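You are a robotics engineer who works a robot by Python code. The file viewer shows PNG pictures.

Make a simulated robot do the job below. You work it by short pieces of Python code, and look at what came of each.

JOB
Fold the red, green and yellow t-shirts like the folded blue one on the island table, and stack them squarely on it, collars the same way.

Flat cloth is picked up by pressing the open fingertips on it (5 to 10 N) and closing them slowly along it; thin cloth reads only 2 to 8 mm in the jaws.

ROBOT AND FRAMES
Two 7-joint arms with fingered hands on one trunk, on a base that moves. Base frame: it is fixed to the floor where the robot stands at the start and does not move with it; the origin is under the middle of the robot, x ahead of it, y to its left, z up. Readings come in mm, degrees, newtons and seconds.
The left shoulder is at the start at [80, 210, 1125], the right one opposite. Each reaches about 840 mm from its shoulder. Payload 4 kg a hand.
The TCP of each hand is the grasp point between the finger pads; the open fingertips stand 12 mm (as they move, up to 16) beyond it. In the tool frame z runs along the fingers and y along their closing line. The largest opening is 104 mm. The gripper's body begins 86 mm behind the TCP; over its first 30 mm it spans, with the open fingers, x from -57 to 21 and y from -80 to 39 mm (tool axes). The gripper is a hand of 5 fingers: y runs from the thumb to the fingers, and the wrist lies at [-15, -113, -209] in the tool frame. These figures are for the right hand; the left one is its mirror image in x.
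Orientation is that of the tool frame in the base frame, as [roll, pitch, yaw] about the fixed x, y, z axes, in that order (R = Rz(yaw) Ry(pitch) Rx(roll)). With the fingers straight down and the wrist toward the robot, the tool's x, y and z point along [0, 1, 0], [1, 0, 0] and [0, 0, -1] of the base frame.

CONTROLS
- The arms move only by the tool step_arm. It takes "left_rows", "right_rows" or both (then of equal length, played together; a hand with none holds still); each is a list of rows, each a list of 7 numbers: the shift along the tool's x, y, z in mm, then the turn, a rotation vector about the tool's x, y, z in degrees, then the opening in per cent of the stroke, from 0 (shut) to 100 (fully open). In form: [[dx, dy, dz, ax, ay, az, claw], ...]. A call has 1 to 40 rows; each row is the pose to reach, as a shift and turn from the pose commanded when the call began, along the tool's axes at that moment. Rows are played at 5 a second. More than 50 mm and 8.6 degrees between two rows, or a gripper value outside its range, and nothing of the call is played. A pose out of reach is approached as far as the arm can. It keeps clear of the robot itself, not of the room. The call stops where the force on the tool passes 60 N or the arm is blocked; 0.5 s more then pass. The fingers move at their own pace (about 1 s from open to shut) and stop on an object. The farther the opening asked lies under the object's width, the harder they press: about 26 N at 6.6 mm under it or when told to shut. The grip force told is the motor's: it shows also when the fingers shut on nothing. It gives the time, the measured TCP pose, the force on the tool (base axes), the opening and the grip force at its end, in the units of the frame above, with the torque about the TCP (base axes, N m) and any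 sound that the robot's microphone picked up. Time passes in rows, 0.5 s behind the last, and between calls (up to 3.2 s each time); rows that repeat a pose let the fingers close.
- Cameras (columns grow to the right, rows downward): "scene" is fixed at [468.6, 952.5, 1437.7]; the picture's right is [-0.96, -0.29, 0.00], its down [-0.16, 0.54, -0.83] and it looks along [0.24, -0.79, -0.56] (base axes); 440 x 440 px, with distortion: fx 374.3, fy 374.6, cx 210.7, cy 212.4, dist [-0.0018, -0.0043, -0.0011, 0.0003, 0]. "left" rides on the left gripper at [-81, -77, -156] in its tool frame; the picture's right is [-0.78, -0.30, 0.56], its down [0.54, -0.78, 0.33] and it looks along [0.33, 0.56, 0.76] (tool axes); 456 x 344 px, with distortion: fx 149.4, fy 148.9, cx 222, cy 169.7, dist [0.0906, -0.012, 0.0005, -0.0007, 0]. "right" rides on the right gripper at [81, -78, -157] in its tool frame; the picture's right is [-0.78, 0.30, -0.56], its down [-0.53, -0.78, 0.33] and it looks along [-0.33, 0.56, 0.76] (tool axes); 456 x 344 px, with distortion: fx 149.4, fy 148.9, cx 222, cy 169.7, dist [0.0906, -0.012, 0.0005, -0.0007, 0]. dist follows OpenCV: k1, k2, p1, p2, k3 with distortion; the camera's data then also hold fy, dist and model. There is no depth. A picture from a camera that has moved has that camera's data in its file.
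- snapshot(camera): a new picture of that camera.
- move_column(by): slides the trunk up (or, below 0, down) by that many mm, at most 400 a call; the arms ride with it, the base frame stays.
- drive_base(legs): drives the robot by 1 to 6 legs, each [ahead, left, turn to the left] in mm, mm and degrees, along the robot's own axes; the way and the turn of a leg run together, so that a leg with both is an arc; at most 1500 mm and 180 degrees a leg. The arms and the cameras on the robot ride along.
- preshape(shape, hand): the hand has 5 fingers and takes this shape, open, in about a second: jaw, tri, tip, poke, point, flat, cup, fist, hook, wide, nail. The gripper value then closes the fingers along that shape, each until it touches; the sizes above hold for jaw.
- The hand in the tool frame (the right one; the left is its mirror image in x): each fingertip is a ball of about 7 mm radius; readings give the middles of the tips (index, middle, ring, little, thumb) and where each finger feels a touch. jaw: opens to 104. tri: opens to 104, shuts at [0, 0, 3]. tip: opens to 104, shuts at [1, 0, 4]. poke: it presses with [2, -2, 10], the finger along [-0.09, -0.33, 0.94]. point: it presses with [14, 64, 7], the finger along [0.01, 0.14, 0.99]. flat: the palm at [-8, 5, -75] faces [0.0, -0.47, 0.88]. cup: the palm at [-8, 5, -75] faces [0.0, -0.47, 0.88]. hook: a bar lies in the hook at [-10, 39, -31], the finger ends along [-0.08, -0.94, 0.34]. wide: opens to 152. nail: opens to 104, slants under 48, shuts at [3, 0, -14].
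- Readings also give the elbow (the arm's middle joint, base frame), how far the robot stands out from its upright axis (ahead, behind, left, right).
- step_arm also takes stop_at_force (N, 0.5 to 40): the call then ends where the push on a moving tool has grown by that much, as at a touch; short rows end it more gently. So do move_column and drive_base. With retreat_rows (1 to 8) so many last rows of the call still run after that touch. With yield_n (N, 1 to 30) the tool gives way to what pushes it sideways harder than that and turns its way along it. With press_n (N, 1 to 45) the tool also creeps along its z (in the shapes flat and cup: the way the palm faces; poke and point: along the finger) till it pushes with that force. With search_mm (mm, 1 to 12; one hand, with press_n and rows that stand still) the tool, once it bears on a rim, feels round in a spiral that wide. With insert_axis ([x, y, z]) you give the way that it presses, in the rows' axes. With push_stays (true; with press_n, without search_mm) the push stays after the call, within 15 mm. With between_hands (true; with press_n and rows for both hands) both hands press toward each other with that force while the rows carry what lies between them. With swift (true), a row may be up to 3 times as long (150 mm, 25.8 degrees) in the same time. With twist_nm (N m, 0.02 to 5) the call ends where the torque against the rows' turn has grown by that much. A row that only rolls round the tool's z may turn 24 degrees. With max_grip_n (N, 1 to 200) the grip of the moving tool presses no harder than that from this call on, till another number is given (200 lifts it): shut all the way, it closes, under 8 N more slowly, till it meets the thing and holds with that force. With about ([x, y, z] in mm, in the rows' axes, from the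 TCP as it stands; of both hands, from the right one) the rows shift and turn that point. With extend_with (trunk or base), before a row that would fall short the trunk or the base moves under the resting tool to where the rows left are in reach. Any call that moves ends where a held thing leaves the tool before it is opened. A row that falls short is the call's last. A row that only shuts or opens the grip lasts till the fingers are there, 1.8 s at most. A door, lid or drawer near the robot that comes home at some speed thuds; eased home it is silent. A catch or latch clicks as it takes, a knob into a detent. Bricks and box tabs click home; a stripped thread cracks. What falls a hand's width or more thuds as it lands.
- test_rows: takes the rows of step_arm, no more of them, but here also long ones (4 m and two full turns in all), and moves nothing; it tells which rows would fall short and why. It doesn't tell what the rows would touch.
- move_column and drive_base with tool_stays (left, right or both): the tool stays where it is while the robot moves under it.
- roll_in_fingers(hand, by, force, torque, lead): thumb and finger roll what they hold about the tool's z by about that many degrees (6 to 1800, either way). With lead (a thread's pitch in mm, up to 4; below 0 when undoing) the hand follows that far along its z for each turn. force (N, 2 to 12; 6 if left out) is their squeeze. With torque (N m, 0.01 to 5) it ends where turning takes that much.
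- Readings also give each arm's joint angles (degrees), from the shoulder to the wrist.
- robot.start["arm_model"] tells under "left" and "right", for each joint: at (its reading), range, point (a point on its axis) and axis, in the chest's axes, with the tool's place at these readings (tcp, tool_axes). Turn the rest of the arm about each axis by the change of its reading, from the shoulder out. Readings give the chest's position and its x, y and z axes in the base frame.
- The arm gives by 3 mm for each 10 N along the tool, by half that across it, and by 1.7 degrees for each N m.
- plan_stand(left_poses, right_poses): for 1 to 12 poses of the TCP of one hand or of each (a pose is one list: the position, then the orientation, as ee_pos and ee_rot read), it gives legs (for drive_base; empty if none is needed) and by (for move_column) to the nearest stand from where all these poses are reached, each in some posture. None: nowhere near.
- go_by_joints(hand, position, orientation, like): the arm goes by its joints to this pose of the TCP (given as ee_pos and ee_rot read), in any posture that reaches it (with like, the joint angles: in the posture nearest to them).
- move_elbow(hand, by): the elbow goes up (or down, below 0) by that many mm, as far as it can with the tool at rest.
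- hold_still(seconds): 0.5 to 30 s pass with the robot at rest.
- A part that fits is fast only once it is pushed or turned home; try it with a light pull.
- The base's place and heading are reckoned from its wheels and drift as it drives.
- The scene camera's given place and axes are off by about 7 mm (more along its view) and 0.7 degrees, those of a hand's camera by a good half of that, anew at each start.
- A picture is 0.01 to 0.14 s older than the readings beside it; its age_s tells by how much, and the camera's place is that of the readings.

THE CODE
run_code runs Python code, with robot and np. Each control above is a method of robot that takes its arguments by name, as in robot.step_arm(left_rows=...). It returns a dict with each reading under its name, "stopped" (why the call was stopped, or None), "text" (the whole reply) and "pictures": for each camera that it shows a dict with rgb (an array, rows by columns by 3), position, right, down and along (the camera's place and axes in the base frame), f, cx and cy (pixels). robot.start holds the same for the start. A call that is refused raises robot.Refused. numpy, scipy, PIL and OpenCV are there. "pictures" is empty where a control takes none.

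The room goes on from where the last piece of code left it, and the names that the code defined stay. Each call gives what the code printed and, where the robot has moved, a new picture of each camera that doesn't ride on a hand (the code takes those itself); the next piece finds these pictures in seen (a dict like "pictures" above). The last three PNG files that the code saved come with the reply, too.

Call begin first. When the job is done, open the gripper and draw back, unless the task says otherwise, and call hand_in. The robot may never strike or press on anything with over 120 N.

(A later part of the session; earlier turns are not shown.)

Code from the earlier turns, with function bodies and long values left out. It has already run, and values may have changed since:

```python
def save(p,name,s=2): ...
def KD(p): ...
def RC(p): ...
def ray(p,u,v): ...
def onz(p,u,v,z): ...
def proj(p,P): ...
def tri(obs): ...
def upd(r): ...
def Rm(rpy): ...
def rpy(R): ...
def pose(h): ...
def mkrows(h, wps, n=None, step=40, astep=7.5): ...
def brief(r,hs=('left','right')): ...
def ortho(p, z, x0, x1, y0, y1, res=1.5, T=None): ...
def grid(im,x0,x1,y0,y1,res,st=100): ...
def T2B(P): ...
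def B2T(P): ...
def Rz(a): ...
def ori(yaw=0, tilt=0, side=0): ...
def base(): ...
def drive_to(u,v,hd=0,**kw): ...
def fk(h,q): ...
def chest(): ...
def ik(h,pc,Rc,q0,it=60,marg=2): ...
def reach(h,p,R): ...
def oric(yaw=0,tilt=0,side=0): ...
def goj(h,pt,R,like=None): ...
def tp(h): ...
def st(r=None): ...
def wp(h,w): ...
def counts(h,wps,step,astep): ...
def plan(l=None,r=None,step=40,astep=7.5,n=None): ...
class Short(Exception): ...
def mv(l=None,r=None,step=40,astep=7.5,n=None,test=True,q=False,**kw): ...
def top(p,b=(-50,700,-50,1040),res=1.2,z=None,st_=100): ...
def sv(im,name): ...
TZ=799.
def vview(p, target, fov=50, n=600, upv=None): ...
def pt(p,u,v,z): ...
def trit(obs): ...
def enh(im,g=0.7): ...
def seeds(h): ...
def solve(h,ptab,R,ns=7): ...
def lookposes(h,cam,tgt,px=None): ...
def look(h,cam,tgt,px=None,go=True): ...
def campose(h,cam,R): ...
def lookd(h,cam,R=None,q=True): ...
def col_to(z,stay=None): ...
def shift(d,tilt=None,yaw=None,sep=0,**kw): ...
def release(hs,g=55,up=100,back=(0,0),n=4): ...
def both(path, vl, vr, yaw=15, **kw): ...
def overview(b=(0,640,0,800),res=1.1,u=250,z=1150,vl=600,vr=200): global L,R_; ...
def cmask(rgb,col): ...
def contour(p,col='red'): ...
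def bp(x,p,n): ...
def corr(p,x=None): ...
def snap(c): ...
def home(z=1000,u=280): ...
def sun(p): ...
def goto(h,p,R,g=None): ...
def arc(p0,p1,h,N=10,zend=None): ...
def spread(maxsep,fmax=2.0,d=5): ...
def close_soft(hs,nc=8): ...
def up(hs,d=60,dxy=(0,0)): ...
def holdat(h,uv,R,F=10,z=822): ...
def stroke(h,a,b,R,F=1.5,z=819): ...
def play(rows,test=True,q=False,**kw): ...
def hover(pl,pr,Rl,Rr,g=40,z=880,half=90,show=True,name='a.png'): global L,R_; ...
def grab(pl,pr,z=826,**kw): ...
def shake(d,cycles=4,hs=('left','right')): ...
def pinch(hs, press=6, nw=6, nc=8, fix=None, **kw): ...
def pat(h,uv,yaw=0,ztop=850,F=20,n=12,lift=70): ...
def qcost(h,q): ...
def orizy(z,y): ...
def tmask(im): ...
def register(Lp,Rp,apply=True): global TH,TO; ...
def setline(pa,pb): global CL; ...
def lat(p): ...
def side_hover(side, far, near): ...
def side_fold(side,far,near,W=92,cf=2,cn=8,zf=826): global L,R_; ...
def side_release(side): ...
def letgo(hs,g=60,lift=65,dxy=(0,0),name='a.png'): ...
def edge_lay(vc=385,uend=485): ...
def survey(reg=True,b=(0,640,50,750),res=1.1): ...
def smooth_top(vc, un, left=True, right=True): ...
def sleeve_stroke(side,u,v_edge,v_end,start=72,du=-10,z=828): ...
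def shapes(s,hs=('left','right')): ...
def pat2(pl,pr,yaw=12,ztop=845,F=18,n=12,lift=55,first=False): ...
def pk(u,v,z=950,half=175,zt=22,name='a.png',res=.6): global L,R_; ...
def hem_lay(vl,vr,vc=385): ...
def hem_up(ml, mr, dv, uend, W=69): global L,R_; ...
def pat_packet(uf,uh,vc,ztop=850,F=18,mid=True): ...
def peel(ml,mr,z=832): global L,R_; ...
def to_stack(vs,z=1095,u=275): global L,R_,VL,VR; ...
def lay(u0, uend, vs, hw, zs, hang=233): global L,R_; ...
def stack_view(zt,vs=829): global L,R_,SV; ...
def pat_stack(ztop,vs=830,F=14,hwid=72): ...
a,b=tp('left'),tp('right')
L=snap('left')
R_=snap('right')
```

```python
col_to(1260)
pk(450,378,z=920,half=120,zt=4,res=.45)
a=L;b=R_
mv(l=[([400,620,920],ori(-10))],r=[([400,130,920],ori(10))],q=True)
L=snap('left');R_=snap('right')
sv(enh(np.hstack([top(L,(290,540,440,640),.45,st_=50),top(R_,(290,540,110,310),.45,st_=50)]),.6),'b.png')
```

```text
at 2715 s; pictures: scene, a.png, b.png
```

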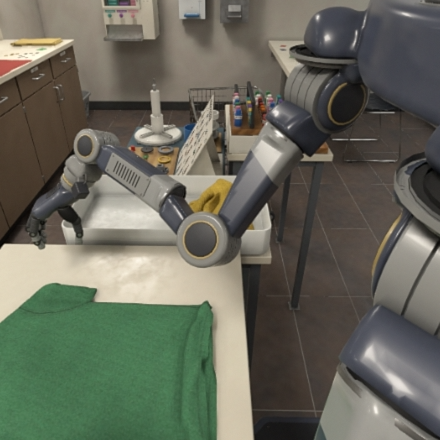

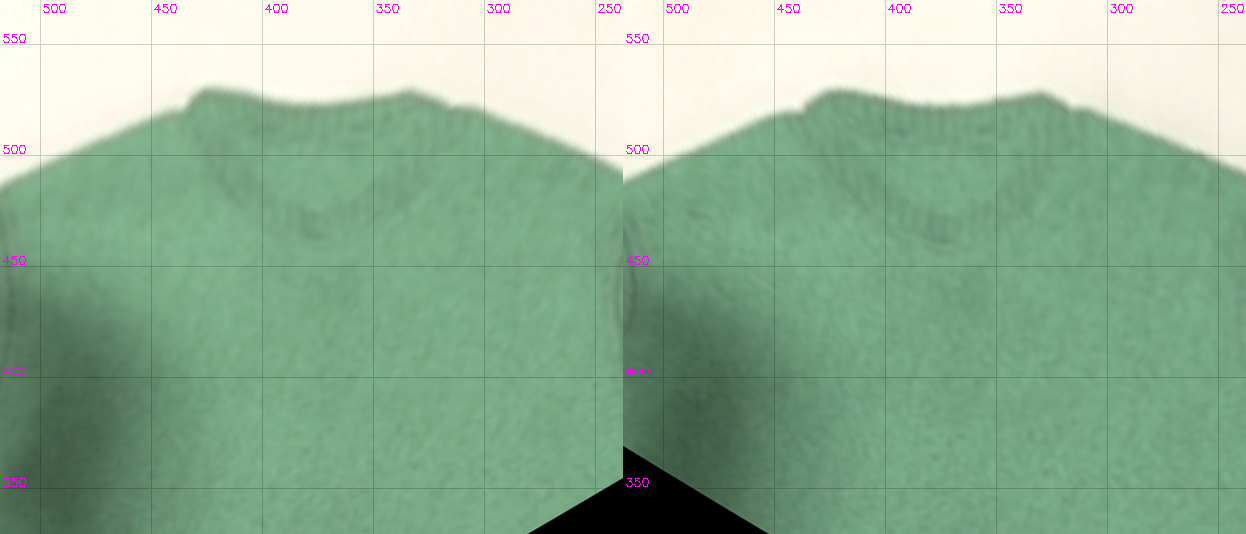

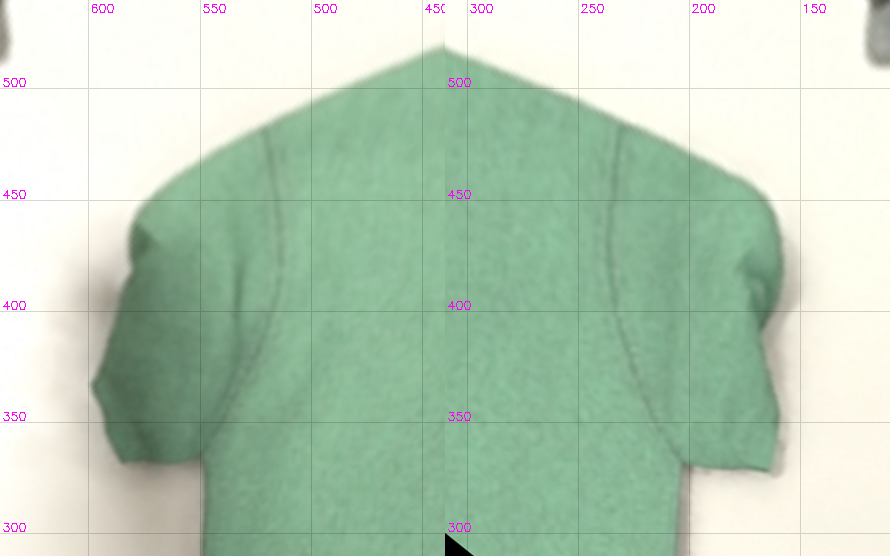

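```python
drive_to(-360,380)
mv(l=[([90,560,950],ori(-20))],r=[([90,200,950],ori(20))],q=True)
L=snap('left');R_=snap('right')
sv(enh(np.hstack([top(L,(20,260,180,580),.6,st_=50),top(R_,(20,260,180,580),.6,st_=50)]),.6),'a.png')
```

```text
base [-355.3  380.6    0.3] None
at 2720 s; pictures: scene, a.png
```

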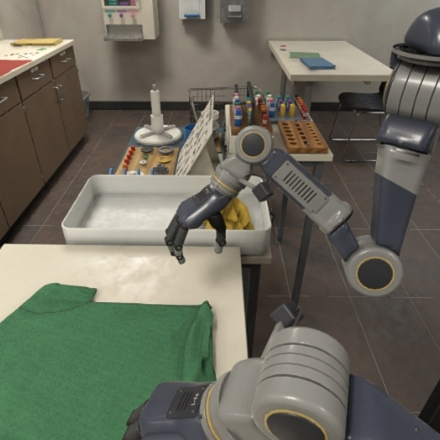

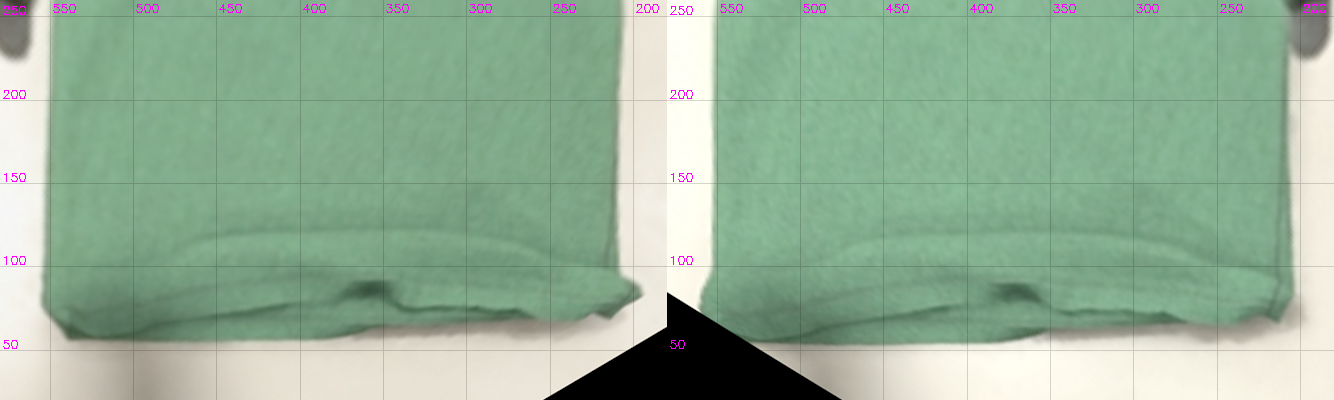

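```python
hover((90,462),(92,298),ori(-15,5),ori(15,5),g=36,z=880,show=False)
grab((90,462),(92,298),z=828,nw=7,press=7,nc=8)
a,b=tp('left'),tp('right')
mv(l=[(a+[-8,0,22],None),(a+[-32,2,30],None),(a+[-38,2,12],None)],r=[(b+[-8,0,22],None),(b+[-32,-2,30],None),(b+[-38,-2,12],None)],step=6,test=False)
letgo(['left','right'],g=45,lift=100,name='b.png')
mv(l=[([90,560,950],ori(-20))],r=[([90,200,950],ori(20))],q=True)
L=snap('left');R_=snap('right')
sv(enh(np.hstack([top(L,(0,260,180,580),.6,st_=50),top(R_,(0,260,180,580),.6,st_=50)]),.6),'a.png')
```

```text
pinched [('l', array([ 92., 461., 811.]), 9.2, 7.5), ('r', array([ 94., 299., 812.]), 10.0, 6.5)]
  l [ 54.9 462.4 820.8] F [-0.2, 0.1, 0.3] open 8.0 grip 14.3 q [ 52 -22 -54 106  -4 -52 -21]
  r [ 56.7 298.  821.5] F [0.2, -0.5, -1.0] open 9.0 grip 14.5 q [-80 -17  47 106  -5 -55  26]
at 2739 s; pictures: scene, b.png, a.png
```

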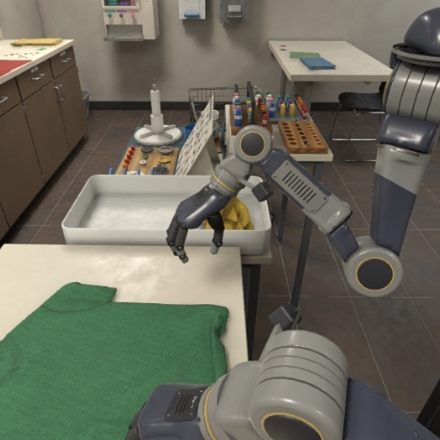

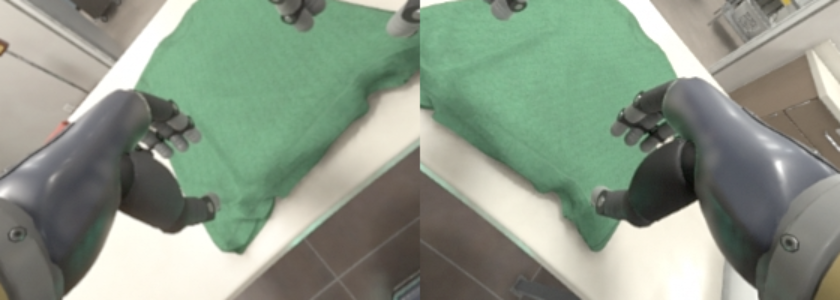

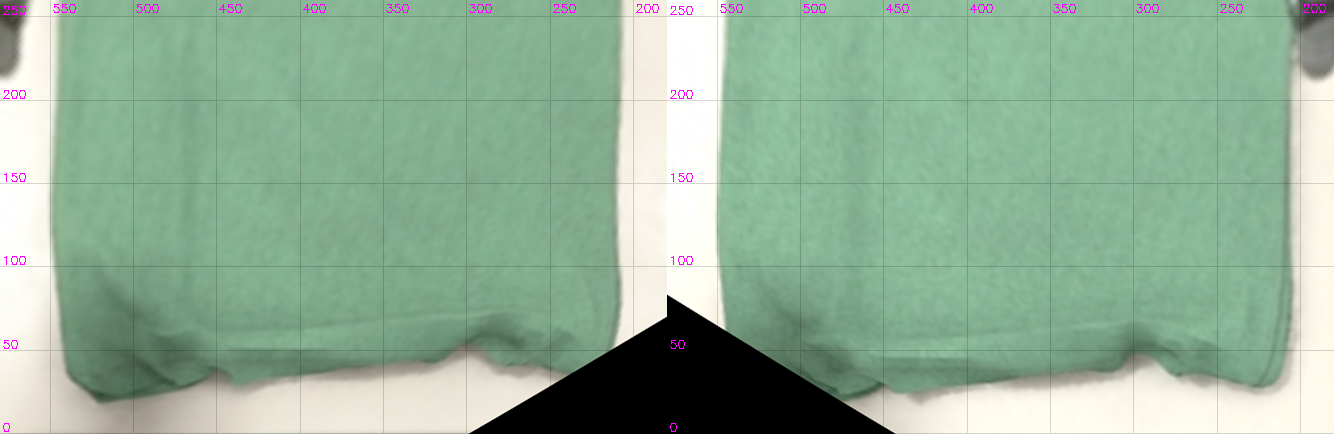

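```python
drive_to(-420,380)
shapes('flat')
pat2([60,500],[60,255],ztop=845,first=True)
pat2([60,455],[60,300],ztop=845)
up(['left','right'],120);shapes('jaw')
drive_to(-260,380)
col_to(1330);home();overview(z=1060,u=190)
sv(enh(np.hstack([top(L,(0,600,80,700),.9),top(R_,(0,600,80,700),.9)])),'a.png')
```

```text
base [-426.   377.6   -0.1] None
Traceback (most recent call last):
  File "code208", line 3, in <module>
    pat2([60,500],[60,255],ztop=845,first=True)
    ~~~~^^^^^^^^^^^^^^^^^^^^^^^^^^^^^^^^^^^^^^^
  File "code146", line 10, in pat2
    for h,(c,R) in W.items(): goto(h,[c[0],c[1],ztop+10],R)
                              ~~~~^^^^^^^^^^^^^^^^^^^^^^^^^
  File "code42", line 4, in goto
    r=goj(h,p,R,like=s[1])
  File "code10", line 4, in goj
    r=upd(robot.go_by_joints(hand=h,position=[float(x) for x in T2B(pt)],orientation=[float(x) for x in rpy(R)],**kw));return r
          ~~~~~~~~~~~~~~~~~~^^^^^^^^^^^^^^^^^^^^^^^^^^^^^^^^^^^^^^^^^^^^^^^^^^^^^^^^^^^^^^^^^^^^^^^^^^^^^^^^^^^^^^^^^
Refused: it found no way there; nothing moved
at 2742 s; pictures: scene
```

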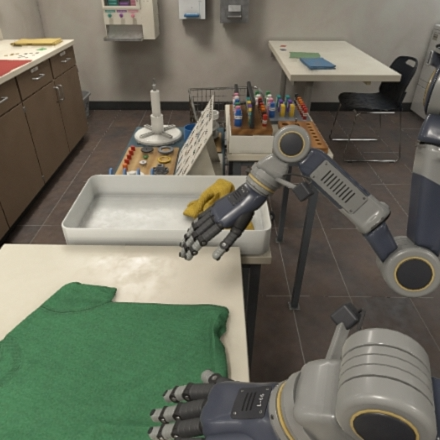

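```python
st()
mv(r=[([10,245,900],ori(12,30))],q=True)
pat2([60,500],[60,255],ztop=845)
pat2([60,455],[60,300],ztop=845)
up(['left','right'],120);shapes('jaw')
drive_to(-260,380)
col_to(1330);home();overview(z=1060,u=190)
sv(enh(np.hstack([top(L,(0,600,80,700),.9),top(R_,(0,600,80,700),.9)])),'a.png')
```

```text
l [ 27.1 559.2 949.7] F [0.3, -0.1, -0.4] open 0.0 grip 0.0 q [ 63  25 -69 116  28 -85   0]
  r [ 25.2 197.7 951.5] F [0.4, 0.1, 0.5] open 95.6 grip 0.0 q [-51  23  66 116   1 -96 -38]
pat [(-8, 15.4), (-7, 17.0)] pat [(-8, 16.2), (-8, 15.5)] base [-259.2  379.7    0.3] None
at 2772 s; pictures: scene, a.png
```

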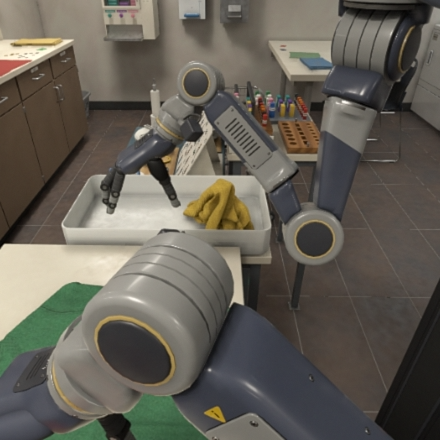

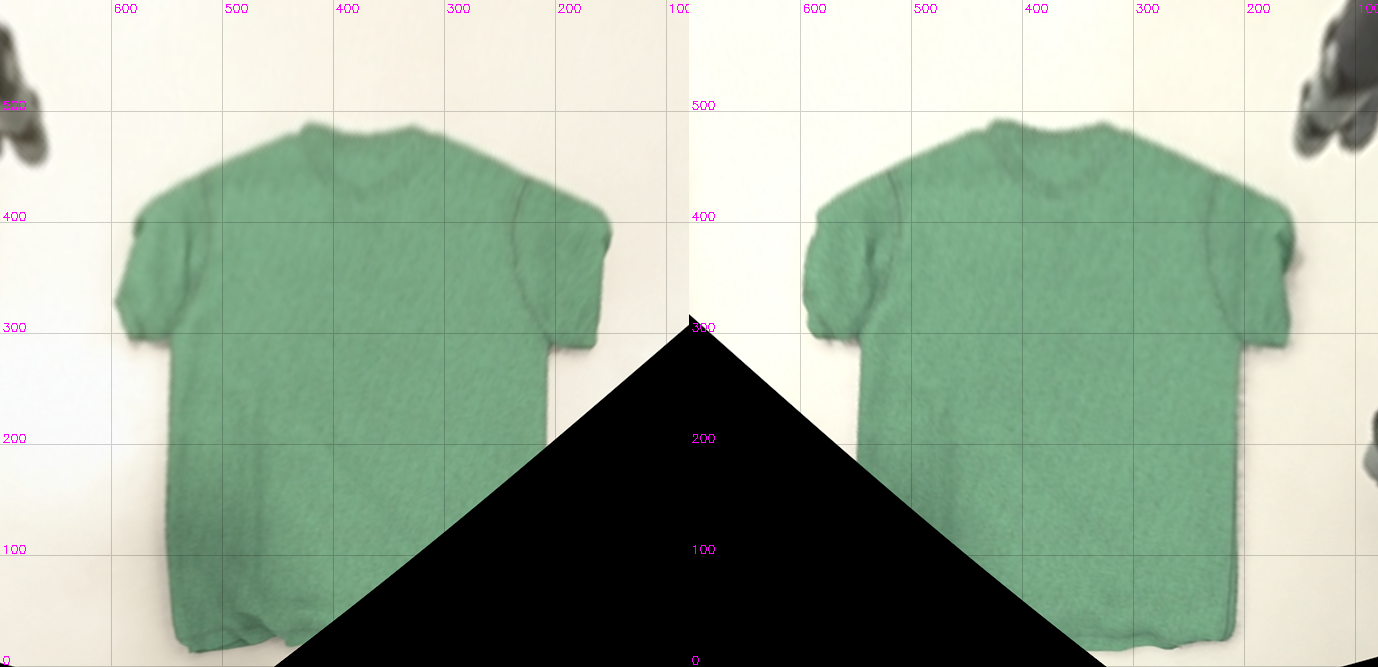

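```python
setline((20,377),(482,373));print(CL)
drive_to(-215,385);col_to(1240)
far=(398,562);near=(44,539)
side_hover(1,far,near);st()
```

```text
(array([ 20., 377.]), array([ 0.99996252, -0.00865768]), array([0.00865768, 0.99996252]), np.float64(-0.4960549603952499))
base [-214.2  382.     0.1] None
  l [397.6 562.  901.2] F [0.9, 0.4, 0.2] open 31.6 grip 0.2 q [ 27  65 -59  41  88 -79 -78]
  r [ 43.6 539.  900.4] F [0.2, 0.0, 1.0] open 30.4 grip 0.0 q [-58  14   2 106  14 -86 -21]
at 2787 s; pictures: scene, a.png
```

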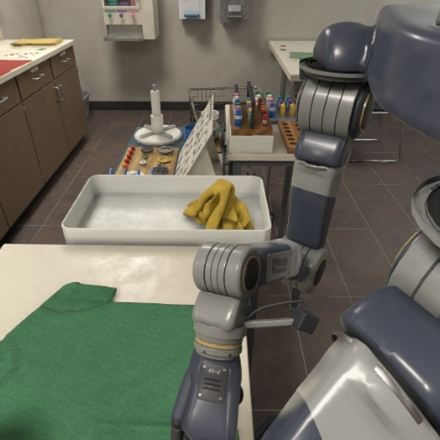

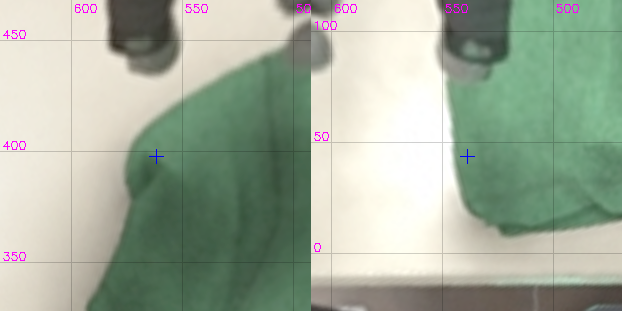

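```python
side_fold(1,(396,560),(42,537),W=87,cf=0,cn=7)
b_=(0,540,200,560);sv(enh(np.hstack([top(L,b_,.8,z=TZ+8,st_=50),top(R_,b_,.8,z=TZ+8,st_=50)])),'a.png')
```

```text
pinched [('l', array([396., 546., 812.]), 9.1, 5.4), ('r', array([ 40., 525., 813.]), 6.0, 7.7)]
left d 164 land [394. 384.]
right d 138 land [ 41. 427.]
  l [396.5 385.2 822.7] F [0.1, 0.2, 0.5] open 6.5 grip 14.5 q [ -5  66 -61  21  78 -65 -64]
  r [ 43.1 427.4 819.4] F [-0.2, -0.4, 0.1] open 5.8 grip 13.4 q [-46 -22  14 109  54 -54 -64]
at 2799 s; pictures: scene, a.png
```

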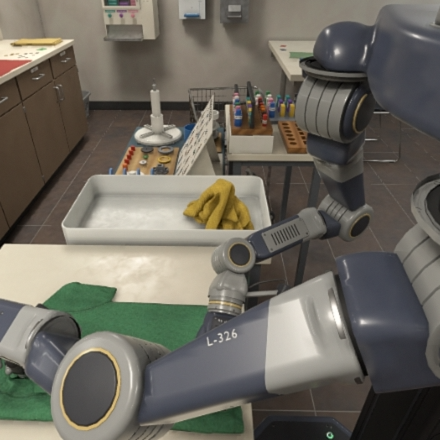

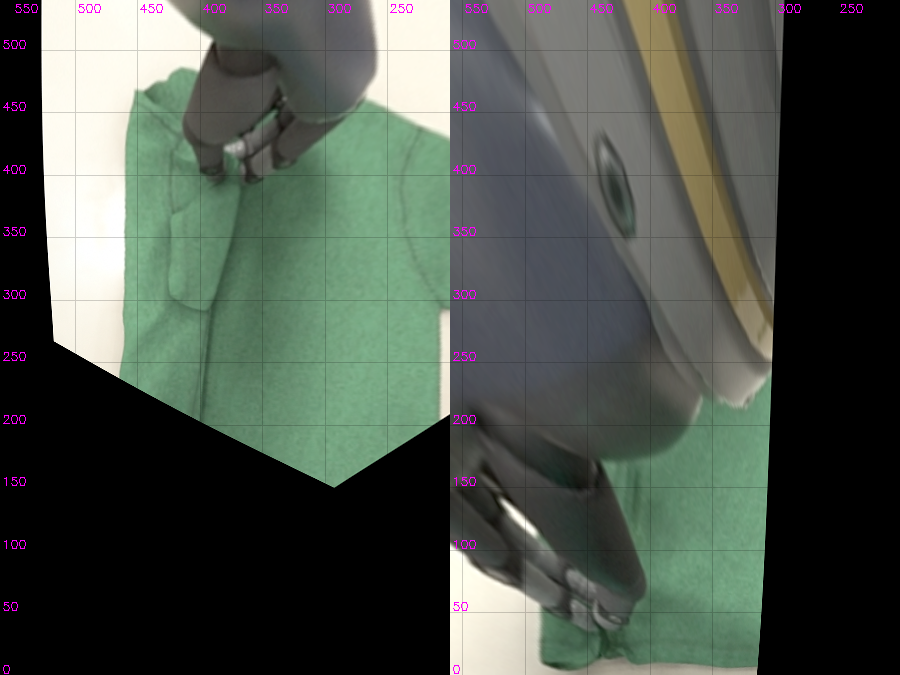

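```python
p=tp('right');mv(r=[(p+[0,-12,8],None),(p+[0,-25,2],None)],step=6,test=False,q=True)
letgo(['left','right'],g=50,lift=110,dxy={'left':(0,-10),'right':(0,-10)},name='b.png')
def strip_view(u=190,b=(0,540,130,560),z=1040,vl=590,vr=170):
    global L,R_
    col_to(1300);home();mv(l=[([u,vl,z],ori(-10,0))],r=[([u,vr,z],ori(10,0))],q=True)
    L=snap('left');R_=snap('right')
    sv(enh(np.hstack([top(L,b,.7,z=TZ+6,st_=50),top(R_,b,.7,z=TZ+6,st_=50)]),.65),'a.png')
strip_view()
```

```text
at 2814 s; pictures: scene, b.png, a.png
```

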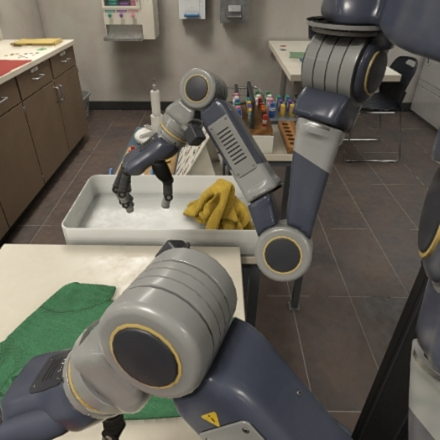

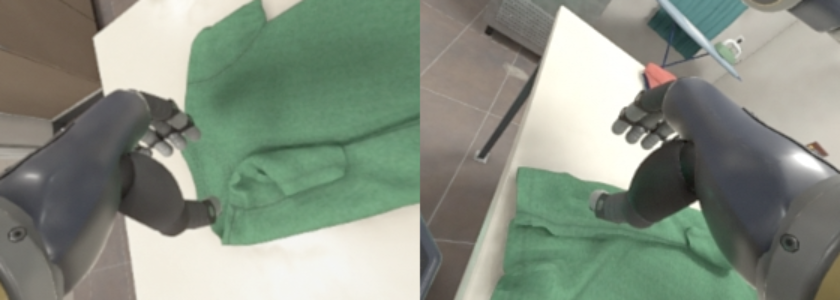

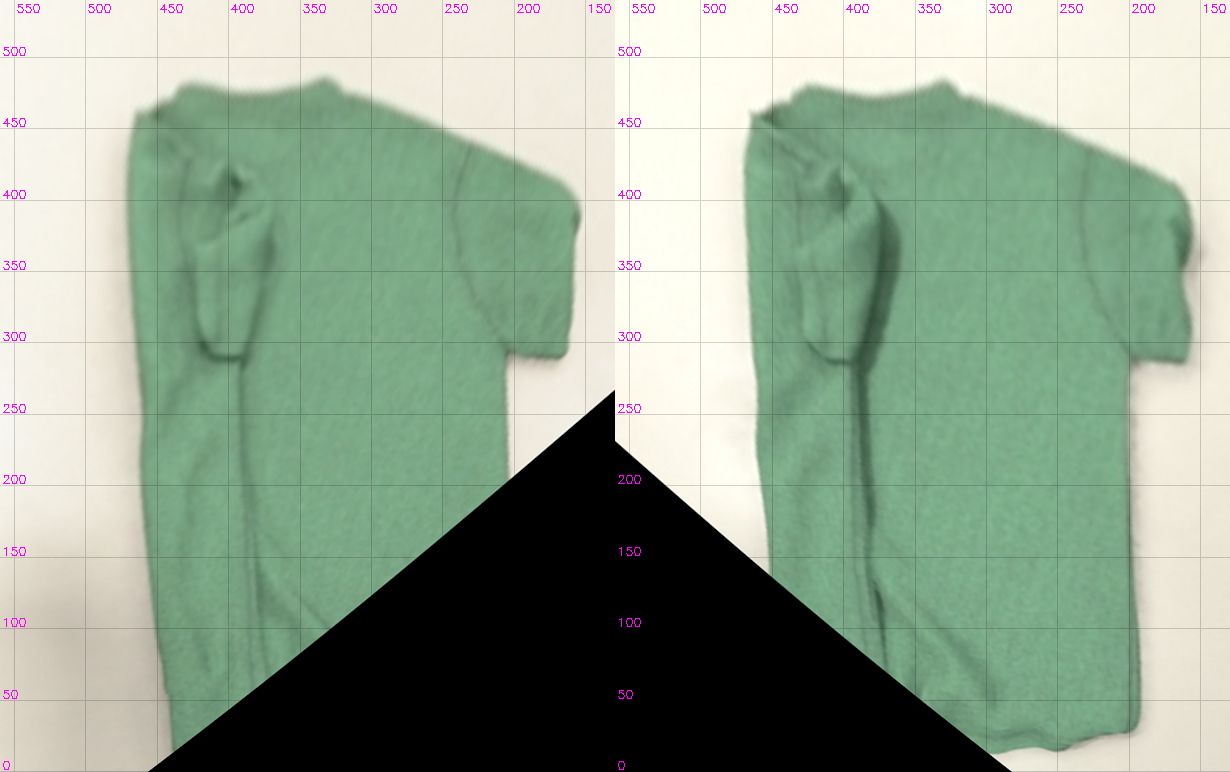

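```python
setline((30,354),(470,381));print(CL)
col_to(1240)
far=(390,173);near=(52,203)
side_hover(-1,far,near);st()
```

```text
(array([ 30., 354.]), array([0.99812255, 0.06124843]), array([-0.06124843,  0.99812255]), np.float64(3.511474315522325))
  l [ 50.7 204.  899.7] F [-0.1, -1.0, -0.3] open 32.9 grip 0.0 q [ -8  33 -68 101  28 -75   8]
  r [391.4 174.  900.3] F [-0.2, 0.7, -0.4] open 31.4 grip 0.1 q [  -2   62   44   38   -2 -102 -104]
at 2826 s; pictures: scene, a.png
```

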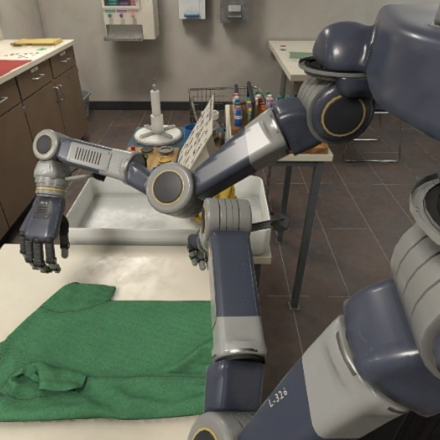

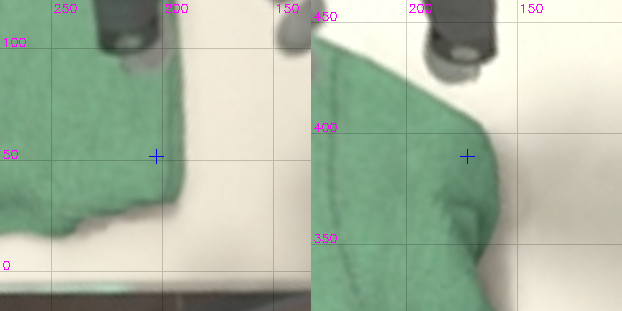

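```python
side_fold(-1,(388,175),(52,199),W=87,cf=-1,cn=2,zf=832)
b_=(0,540,200,560);sv(enh(np.hstack([top(L,b_,.8,z=TZ+8,st_=50),top(R_,b_,.8,z=TZ+8,st_=50)])),'a.png')
```

```text
pinched [('l', array([ 48., 210., 812.]), 6.0, 7.7), ('r', array([390., 190., 813.]), 7.9, 6.7)]
right d 179 land [375. 382.]
left d 134 land [ 45. 311.]
  l [ 46.7 310.6 821.1] F [0.3, 0.5, 0.7] open 2.1 grip 14.0 q [ 21 -26 -37 108  39 -66 -77]
  r [374.6 382.8 828.8] F [0.5, -0.2, 0.3] open 5.9 grip 14.4 q [-25  58  38  32  -7 -80 -80]
at 2839 s; pictures: scene, a.png
```

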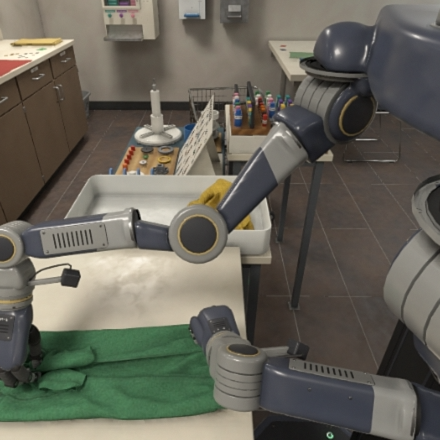

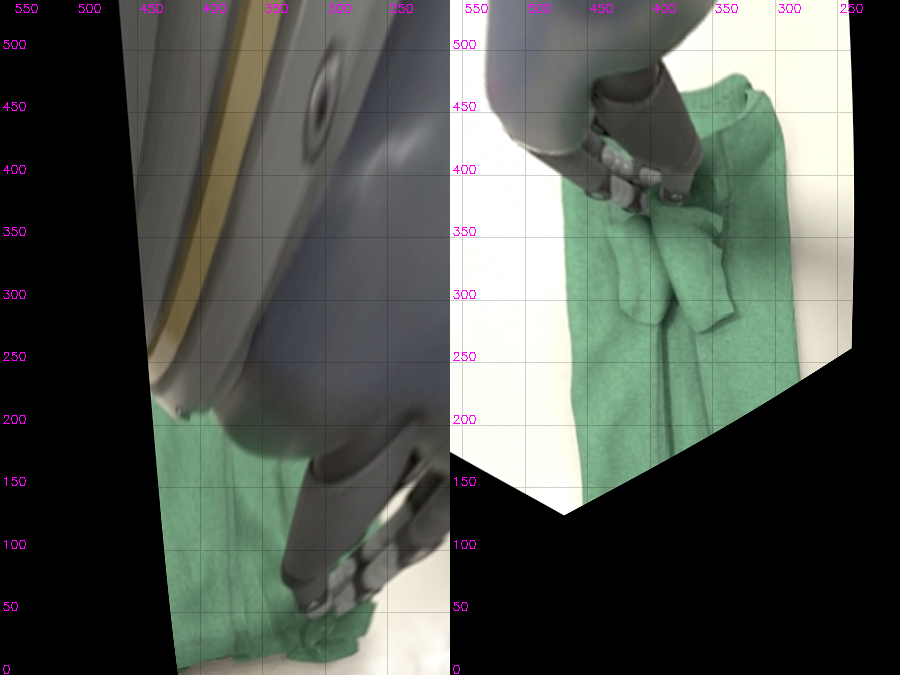

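```python
letgo(['left','right'],g=50,lift=110,dxy={'left':(0,10),'right':(0,10)},name='b.png')
strip_view(u=150,b=(-10,540,200,560),z=1030,vl=570,vr=170)
```

```text
at 2856 s; pictures: scene, b.png, a.png
```

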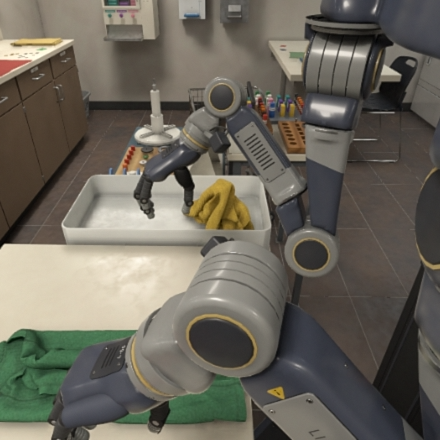

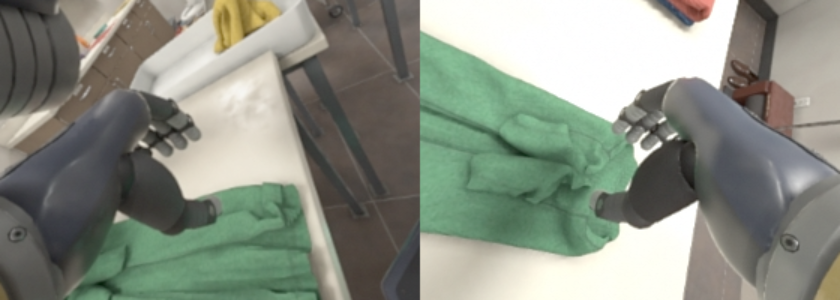

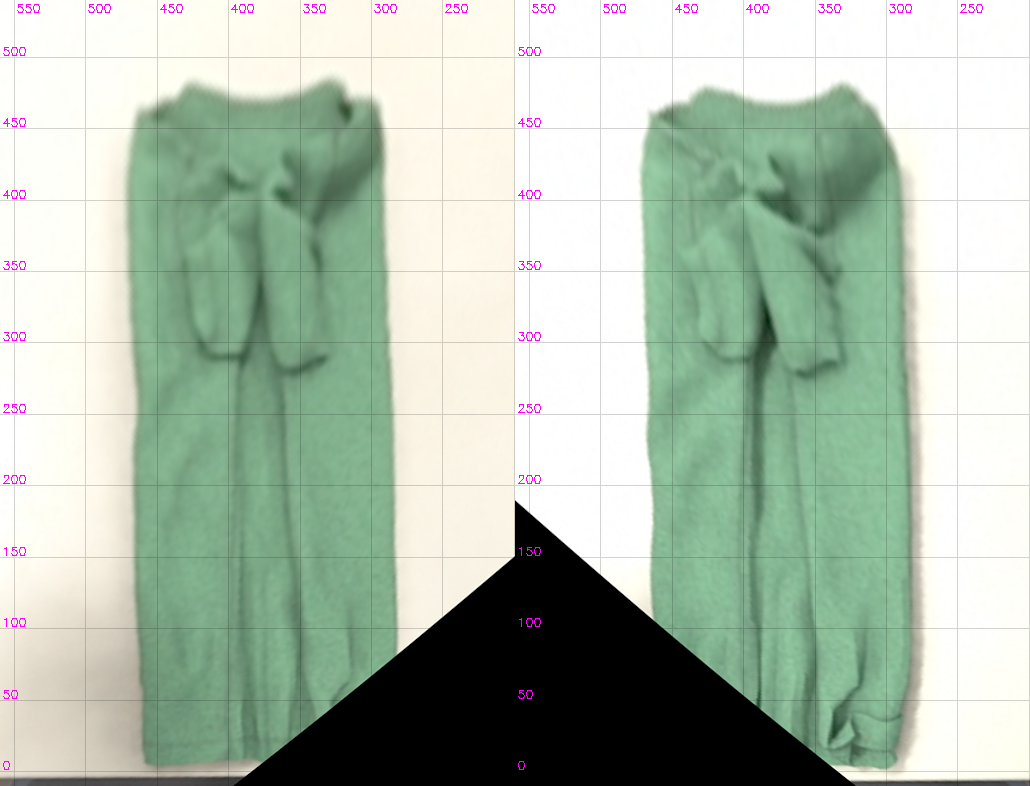

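```python
col_to(1240);drive_to(-200,380);home();shapes('flat')
mv(l=[([370,450,900],ori(-12,30))],r=[([370,305,900],ori(12,30))],q=True)
pat2([430,440],[430,318],ztop=850)
pat2([385,432],[385,325],ztop=850)
pat2([320,440],[320,315],ztop=845)
up(['left','right'],60);drive_to(-400,380)
pat2([230,440],[230,312],ztop=840)
pat2([140,440],[140,312],ztop=840)
up(['left','right'],120);shapes('jaw')
mv(l=[([70,510,930],ori(-20))],r=[([70,230,930],ori(20))],q=True)
L=snap('left');R_=snap('right')
sv(enh(np.hstack([top(L,(-20,260,250,500),.45,z=TZ+6,st_=50),top(R_,(-20,260,250,500),.45,z=TZ+6,st_=50)]),.6),'a.png')
```

```text
base [-203.7  383.1   -0.1] None
pat [(-1, 29.6), (-3, 25.1)] pat [(0, 24.3), (0, 19.4)] pat [(0, 17.5), (-1, 19.5)] base [-396.7  376.6    0. ] None
pat [(-1, 12.6), (0, 20.8)] pat [(-1, 17.6), (1, 19.2)]
at 2914 s; pictures: scene, a.png
```

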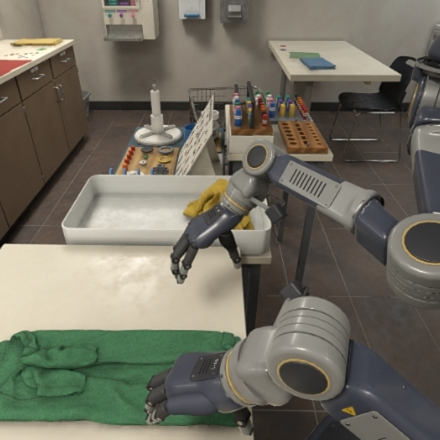

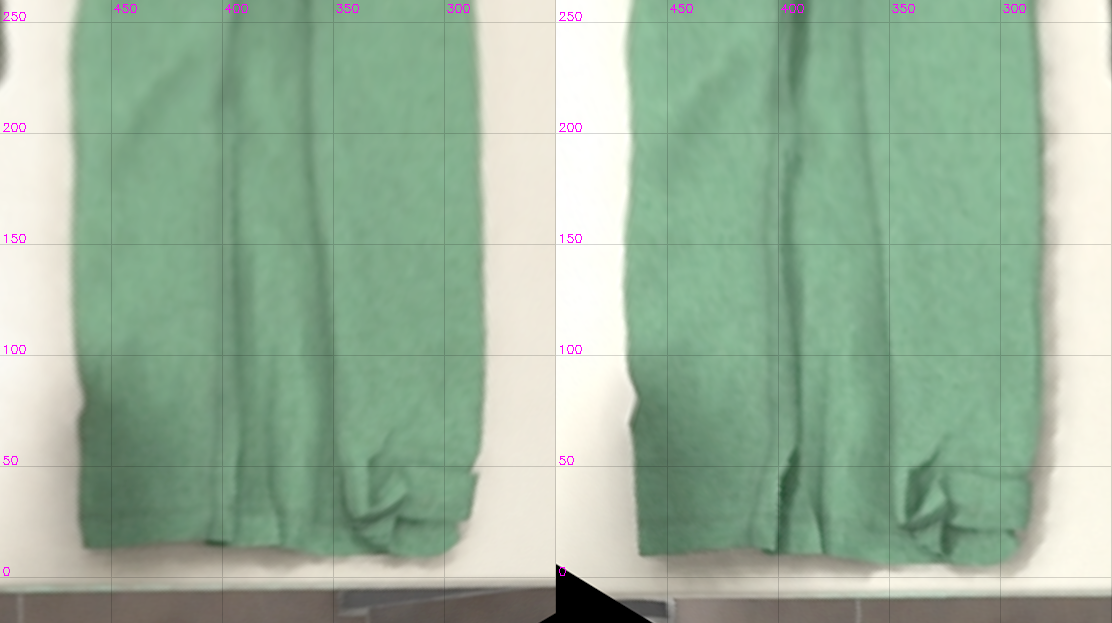

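```python
drive_to(-350,380);col_to(1260)
hem_up((40,442),(38,311),380,438);st()
```

```text
base [-352.3  381.4   -0.4] None
pinched [('l', array([ 43., 440., 813.]), 9.4, 6.3), ('r', array([ 42., 312., 814.]), 10.2, 7.1)]
  l [417.4 448.2 868.5] F [0.4, -1.0, -0.3] open 5.7 grip 13.9 q [  4  53 -41  49  29 -68   6]
  r [417.  311.9 868.1] F [0.8, 1.1, -0.6] open 7.6 grip 13.4 q [-37  72  95  49 -62 -55 -41]
  l [417.4 448.2 868.5] F [0.4, -1.0, -0.3] open 5.7 grip 13.9 q [  4  53 -41  49  29 -68   6]
  r [417.  311.9 868.1] F [0.8, 1.1, -0.6] open 7.6 grip 13.4 q [-37  72  95  49 -62 -55 -41]
at 2940 s; pictures: scene, a.png
```

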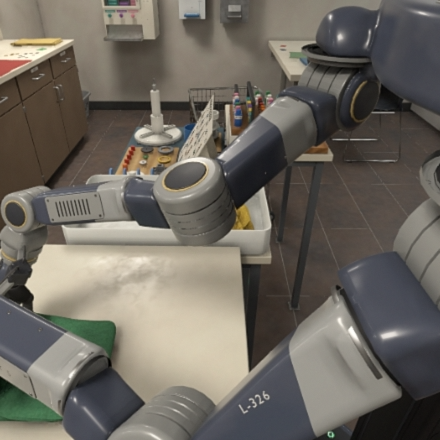

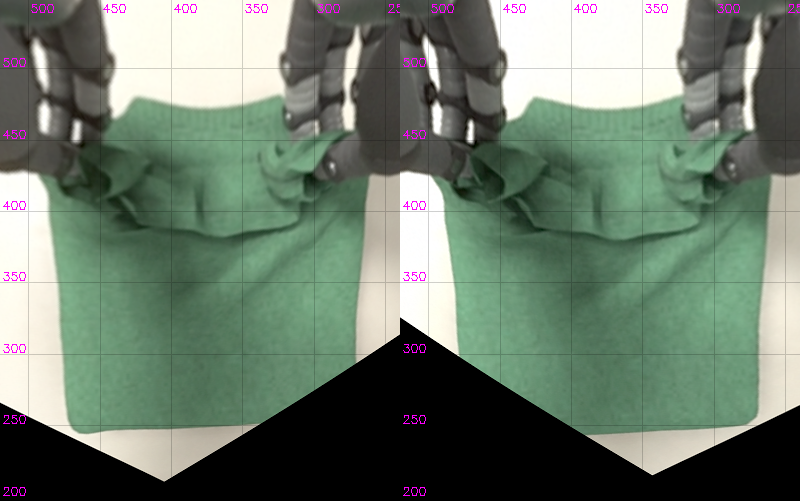

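```python
both([(440,850,-14)],456,305,yaw=20,step=8)
L=snap('left');R_=snap('right');b_=(200,540,240,520);sv(enh(np.hstack([top(L,b_,.6,z=TZ+15,st_=50),top(R_,b_,.6,z=TZ+15,st_=50)])),'a.png')
```

```text
l [440.2 454.9 850.1] F [0.1, 0.1, 1.0] open 5.7 grip 14.1 q [  0  58 -39  34  32 -63   1]
  r [441.  304.8 850.5] F [-0.8, 0.0, 0.3] open 7.2 grip 13.7 q [-28  71  90  33 -68 -54 -32]
at 2941 s; pictures: scene, a.png
```

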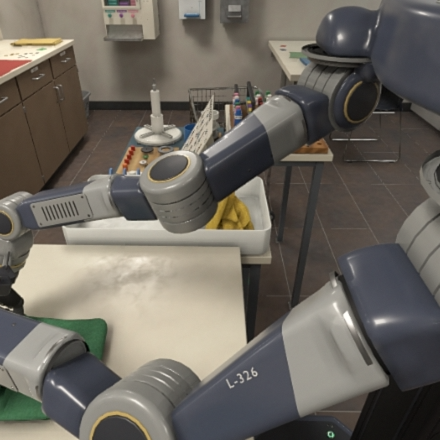

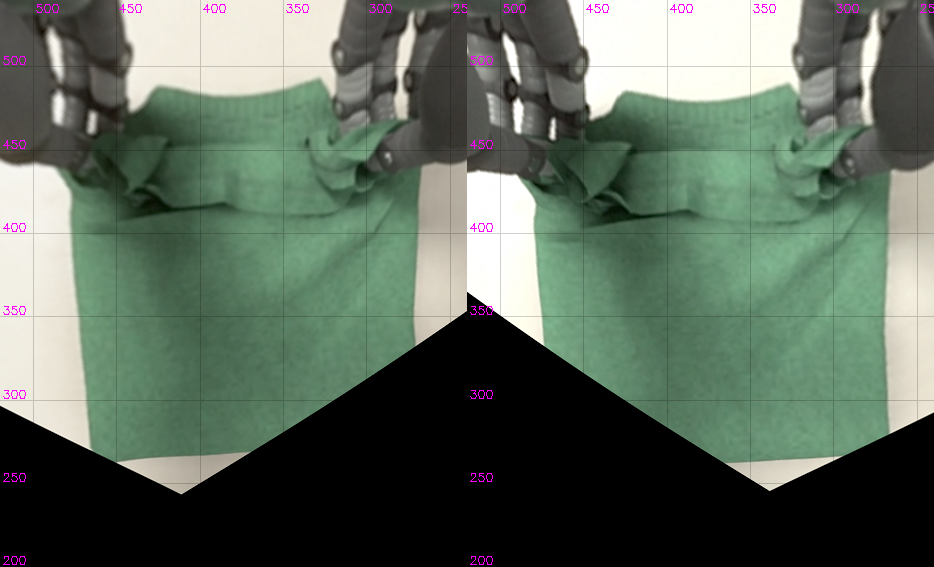

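```python
both([(441,838,-14)],456,305,yaw=20,step=8,q=True)
letgo(['left','right'],g=50,lift=100,dxy=(10,0),name='b.png')
pk(375,378)
```

```text
at 2949 s; pictures: scene, b.png, a.png
```

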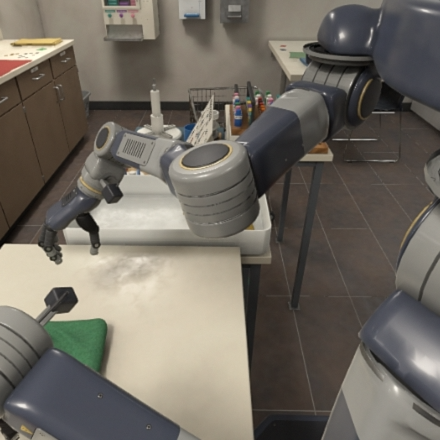

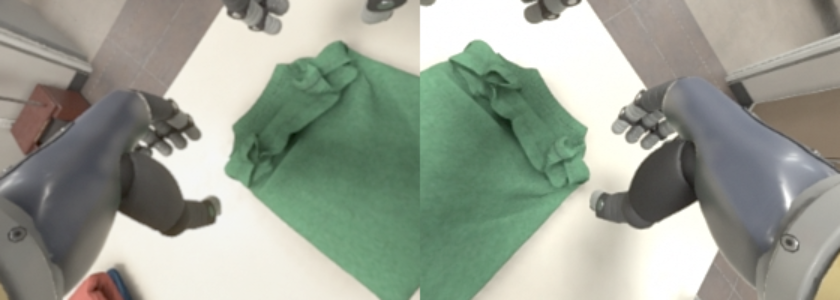

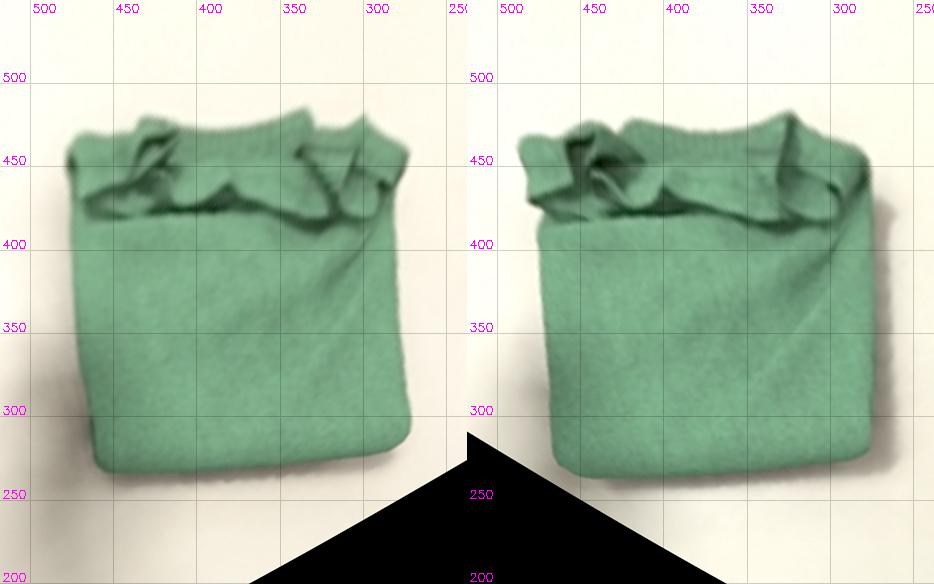

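```python
drive_to(-170,380);home()
holdat('left',(350,400),ori(-55,0),F=8,z=835)
stroke('right',(400,305),(495,300),ori(25,10),F=1.3,z=838)
up(['left'],60)
pk(375,378)
```

```text
base [-172.1  385.6   -0.1] None
at 2973 s; pictures: scene, a.png
```

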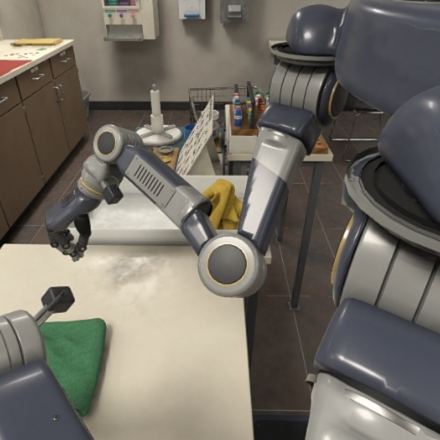

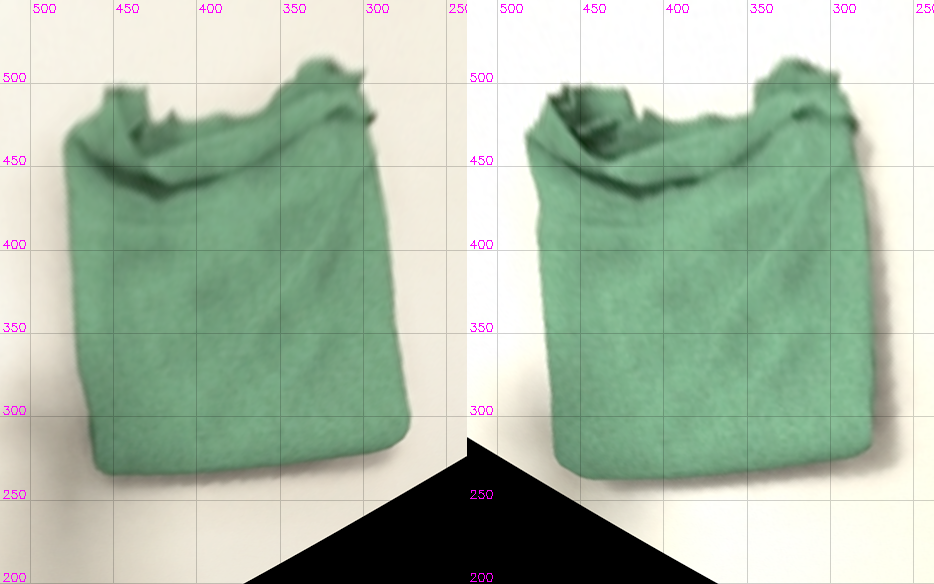

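```python
holdat('right',(350,350),ori(55,0),F=8,z=835)
stroke('left',(410,445),(515,450),ori(-25,10),F=1.3,z=838)
stroke('left',(425,400),(515,395),ori(-35,10),F=1.3,z=838)
up(['right'],60)
pk(390,378)
```

```text
at 2999 s; pictures: scene, a.png
```

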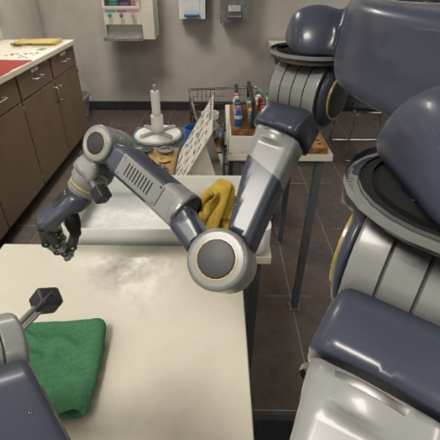

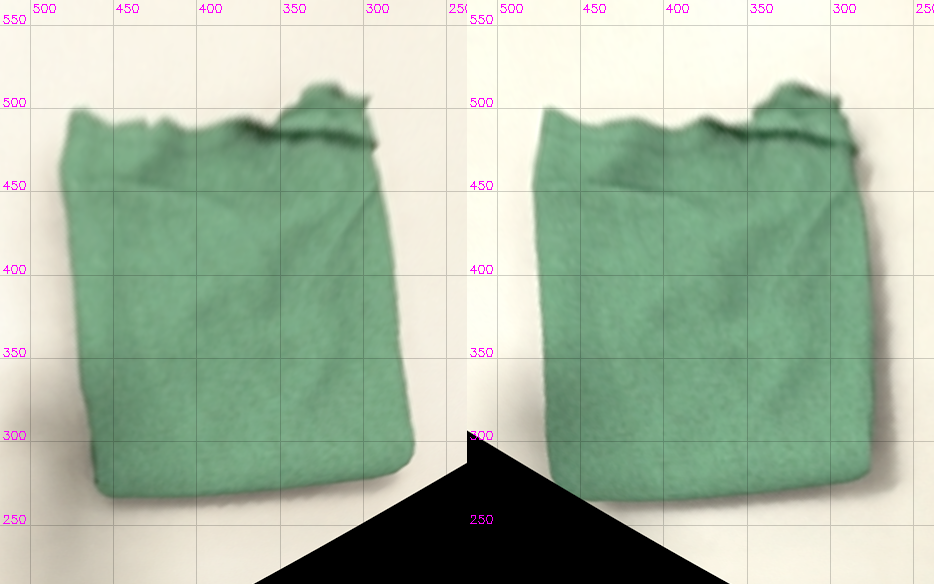

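```python
drive_to(-130,380)
hover((488,460),(498,310),ori(-70,5),ori(70,5),g=30,z=890,half=60)
a=vview(L,[480,450,810],40,500,[1,0,0])['rgb'];b=vview(R_,[490,320,810],40,500,[1,0,0])['rgb'];sv(enh(np.hstack([a,b]),.6),'b.png');st()
```

```text
base [-129.6  378.    -0.1] None
  l [487.3 458.  890.3] F [-0.1, -0.6, 0.2] open 30.4 grip 0.1 q [ 25  64 -79  49 100 -55 -61]
  r [497.8 309.3 890.4] F [0.8, 0.4, 0.5] open 30.1 grip 0.0 q [-22  59  60  45  -6 -84 -90]
at 3005 s; pictures: scene, a.png, b.png
```

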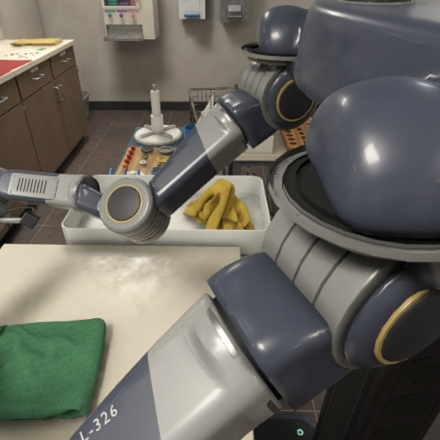

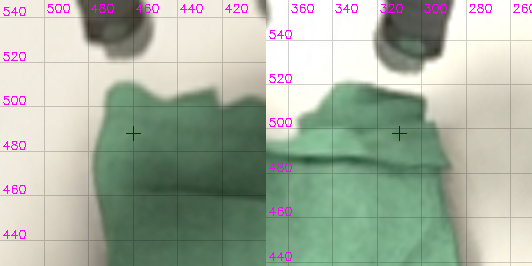

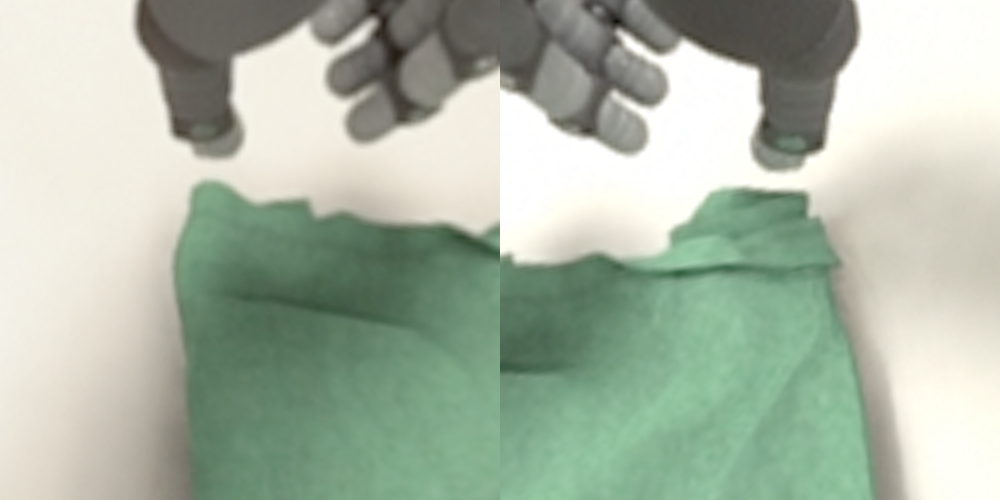

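```python
holdat('left',(370,390),ori(-55,0),F=8,z=835)
stroke('right',(455,318),(545,318),ori(25,10),F=1.3,z=832)
up(['left'],60)
hover((490,458),(500,314),ori(-70,5),ori(70,5),g=30,z=890,half=60)
a=vview(L,[480,450,810],40,500,[1,0,0])['rgb'];b=vview(R_,[490,320,810],40,500,[1,0,0])['rgb'];sv(enh(np.hstack([a,b]),.6),'b.png')
```

```text
at 3020 s; pictures: scene, a.png, b.png
```

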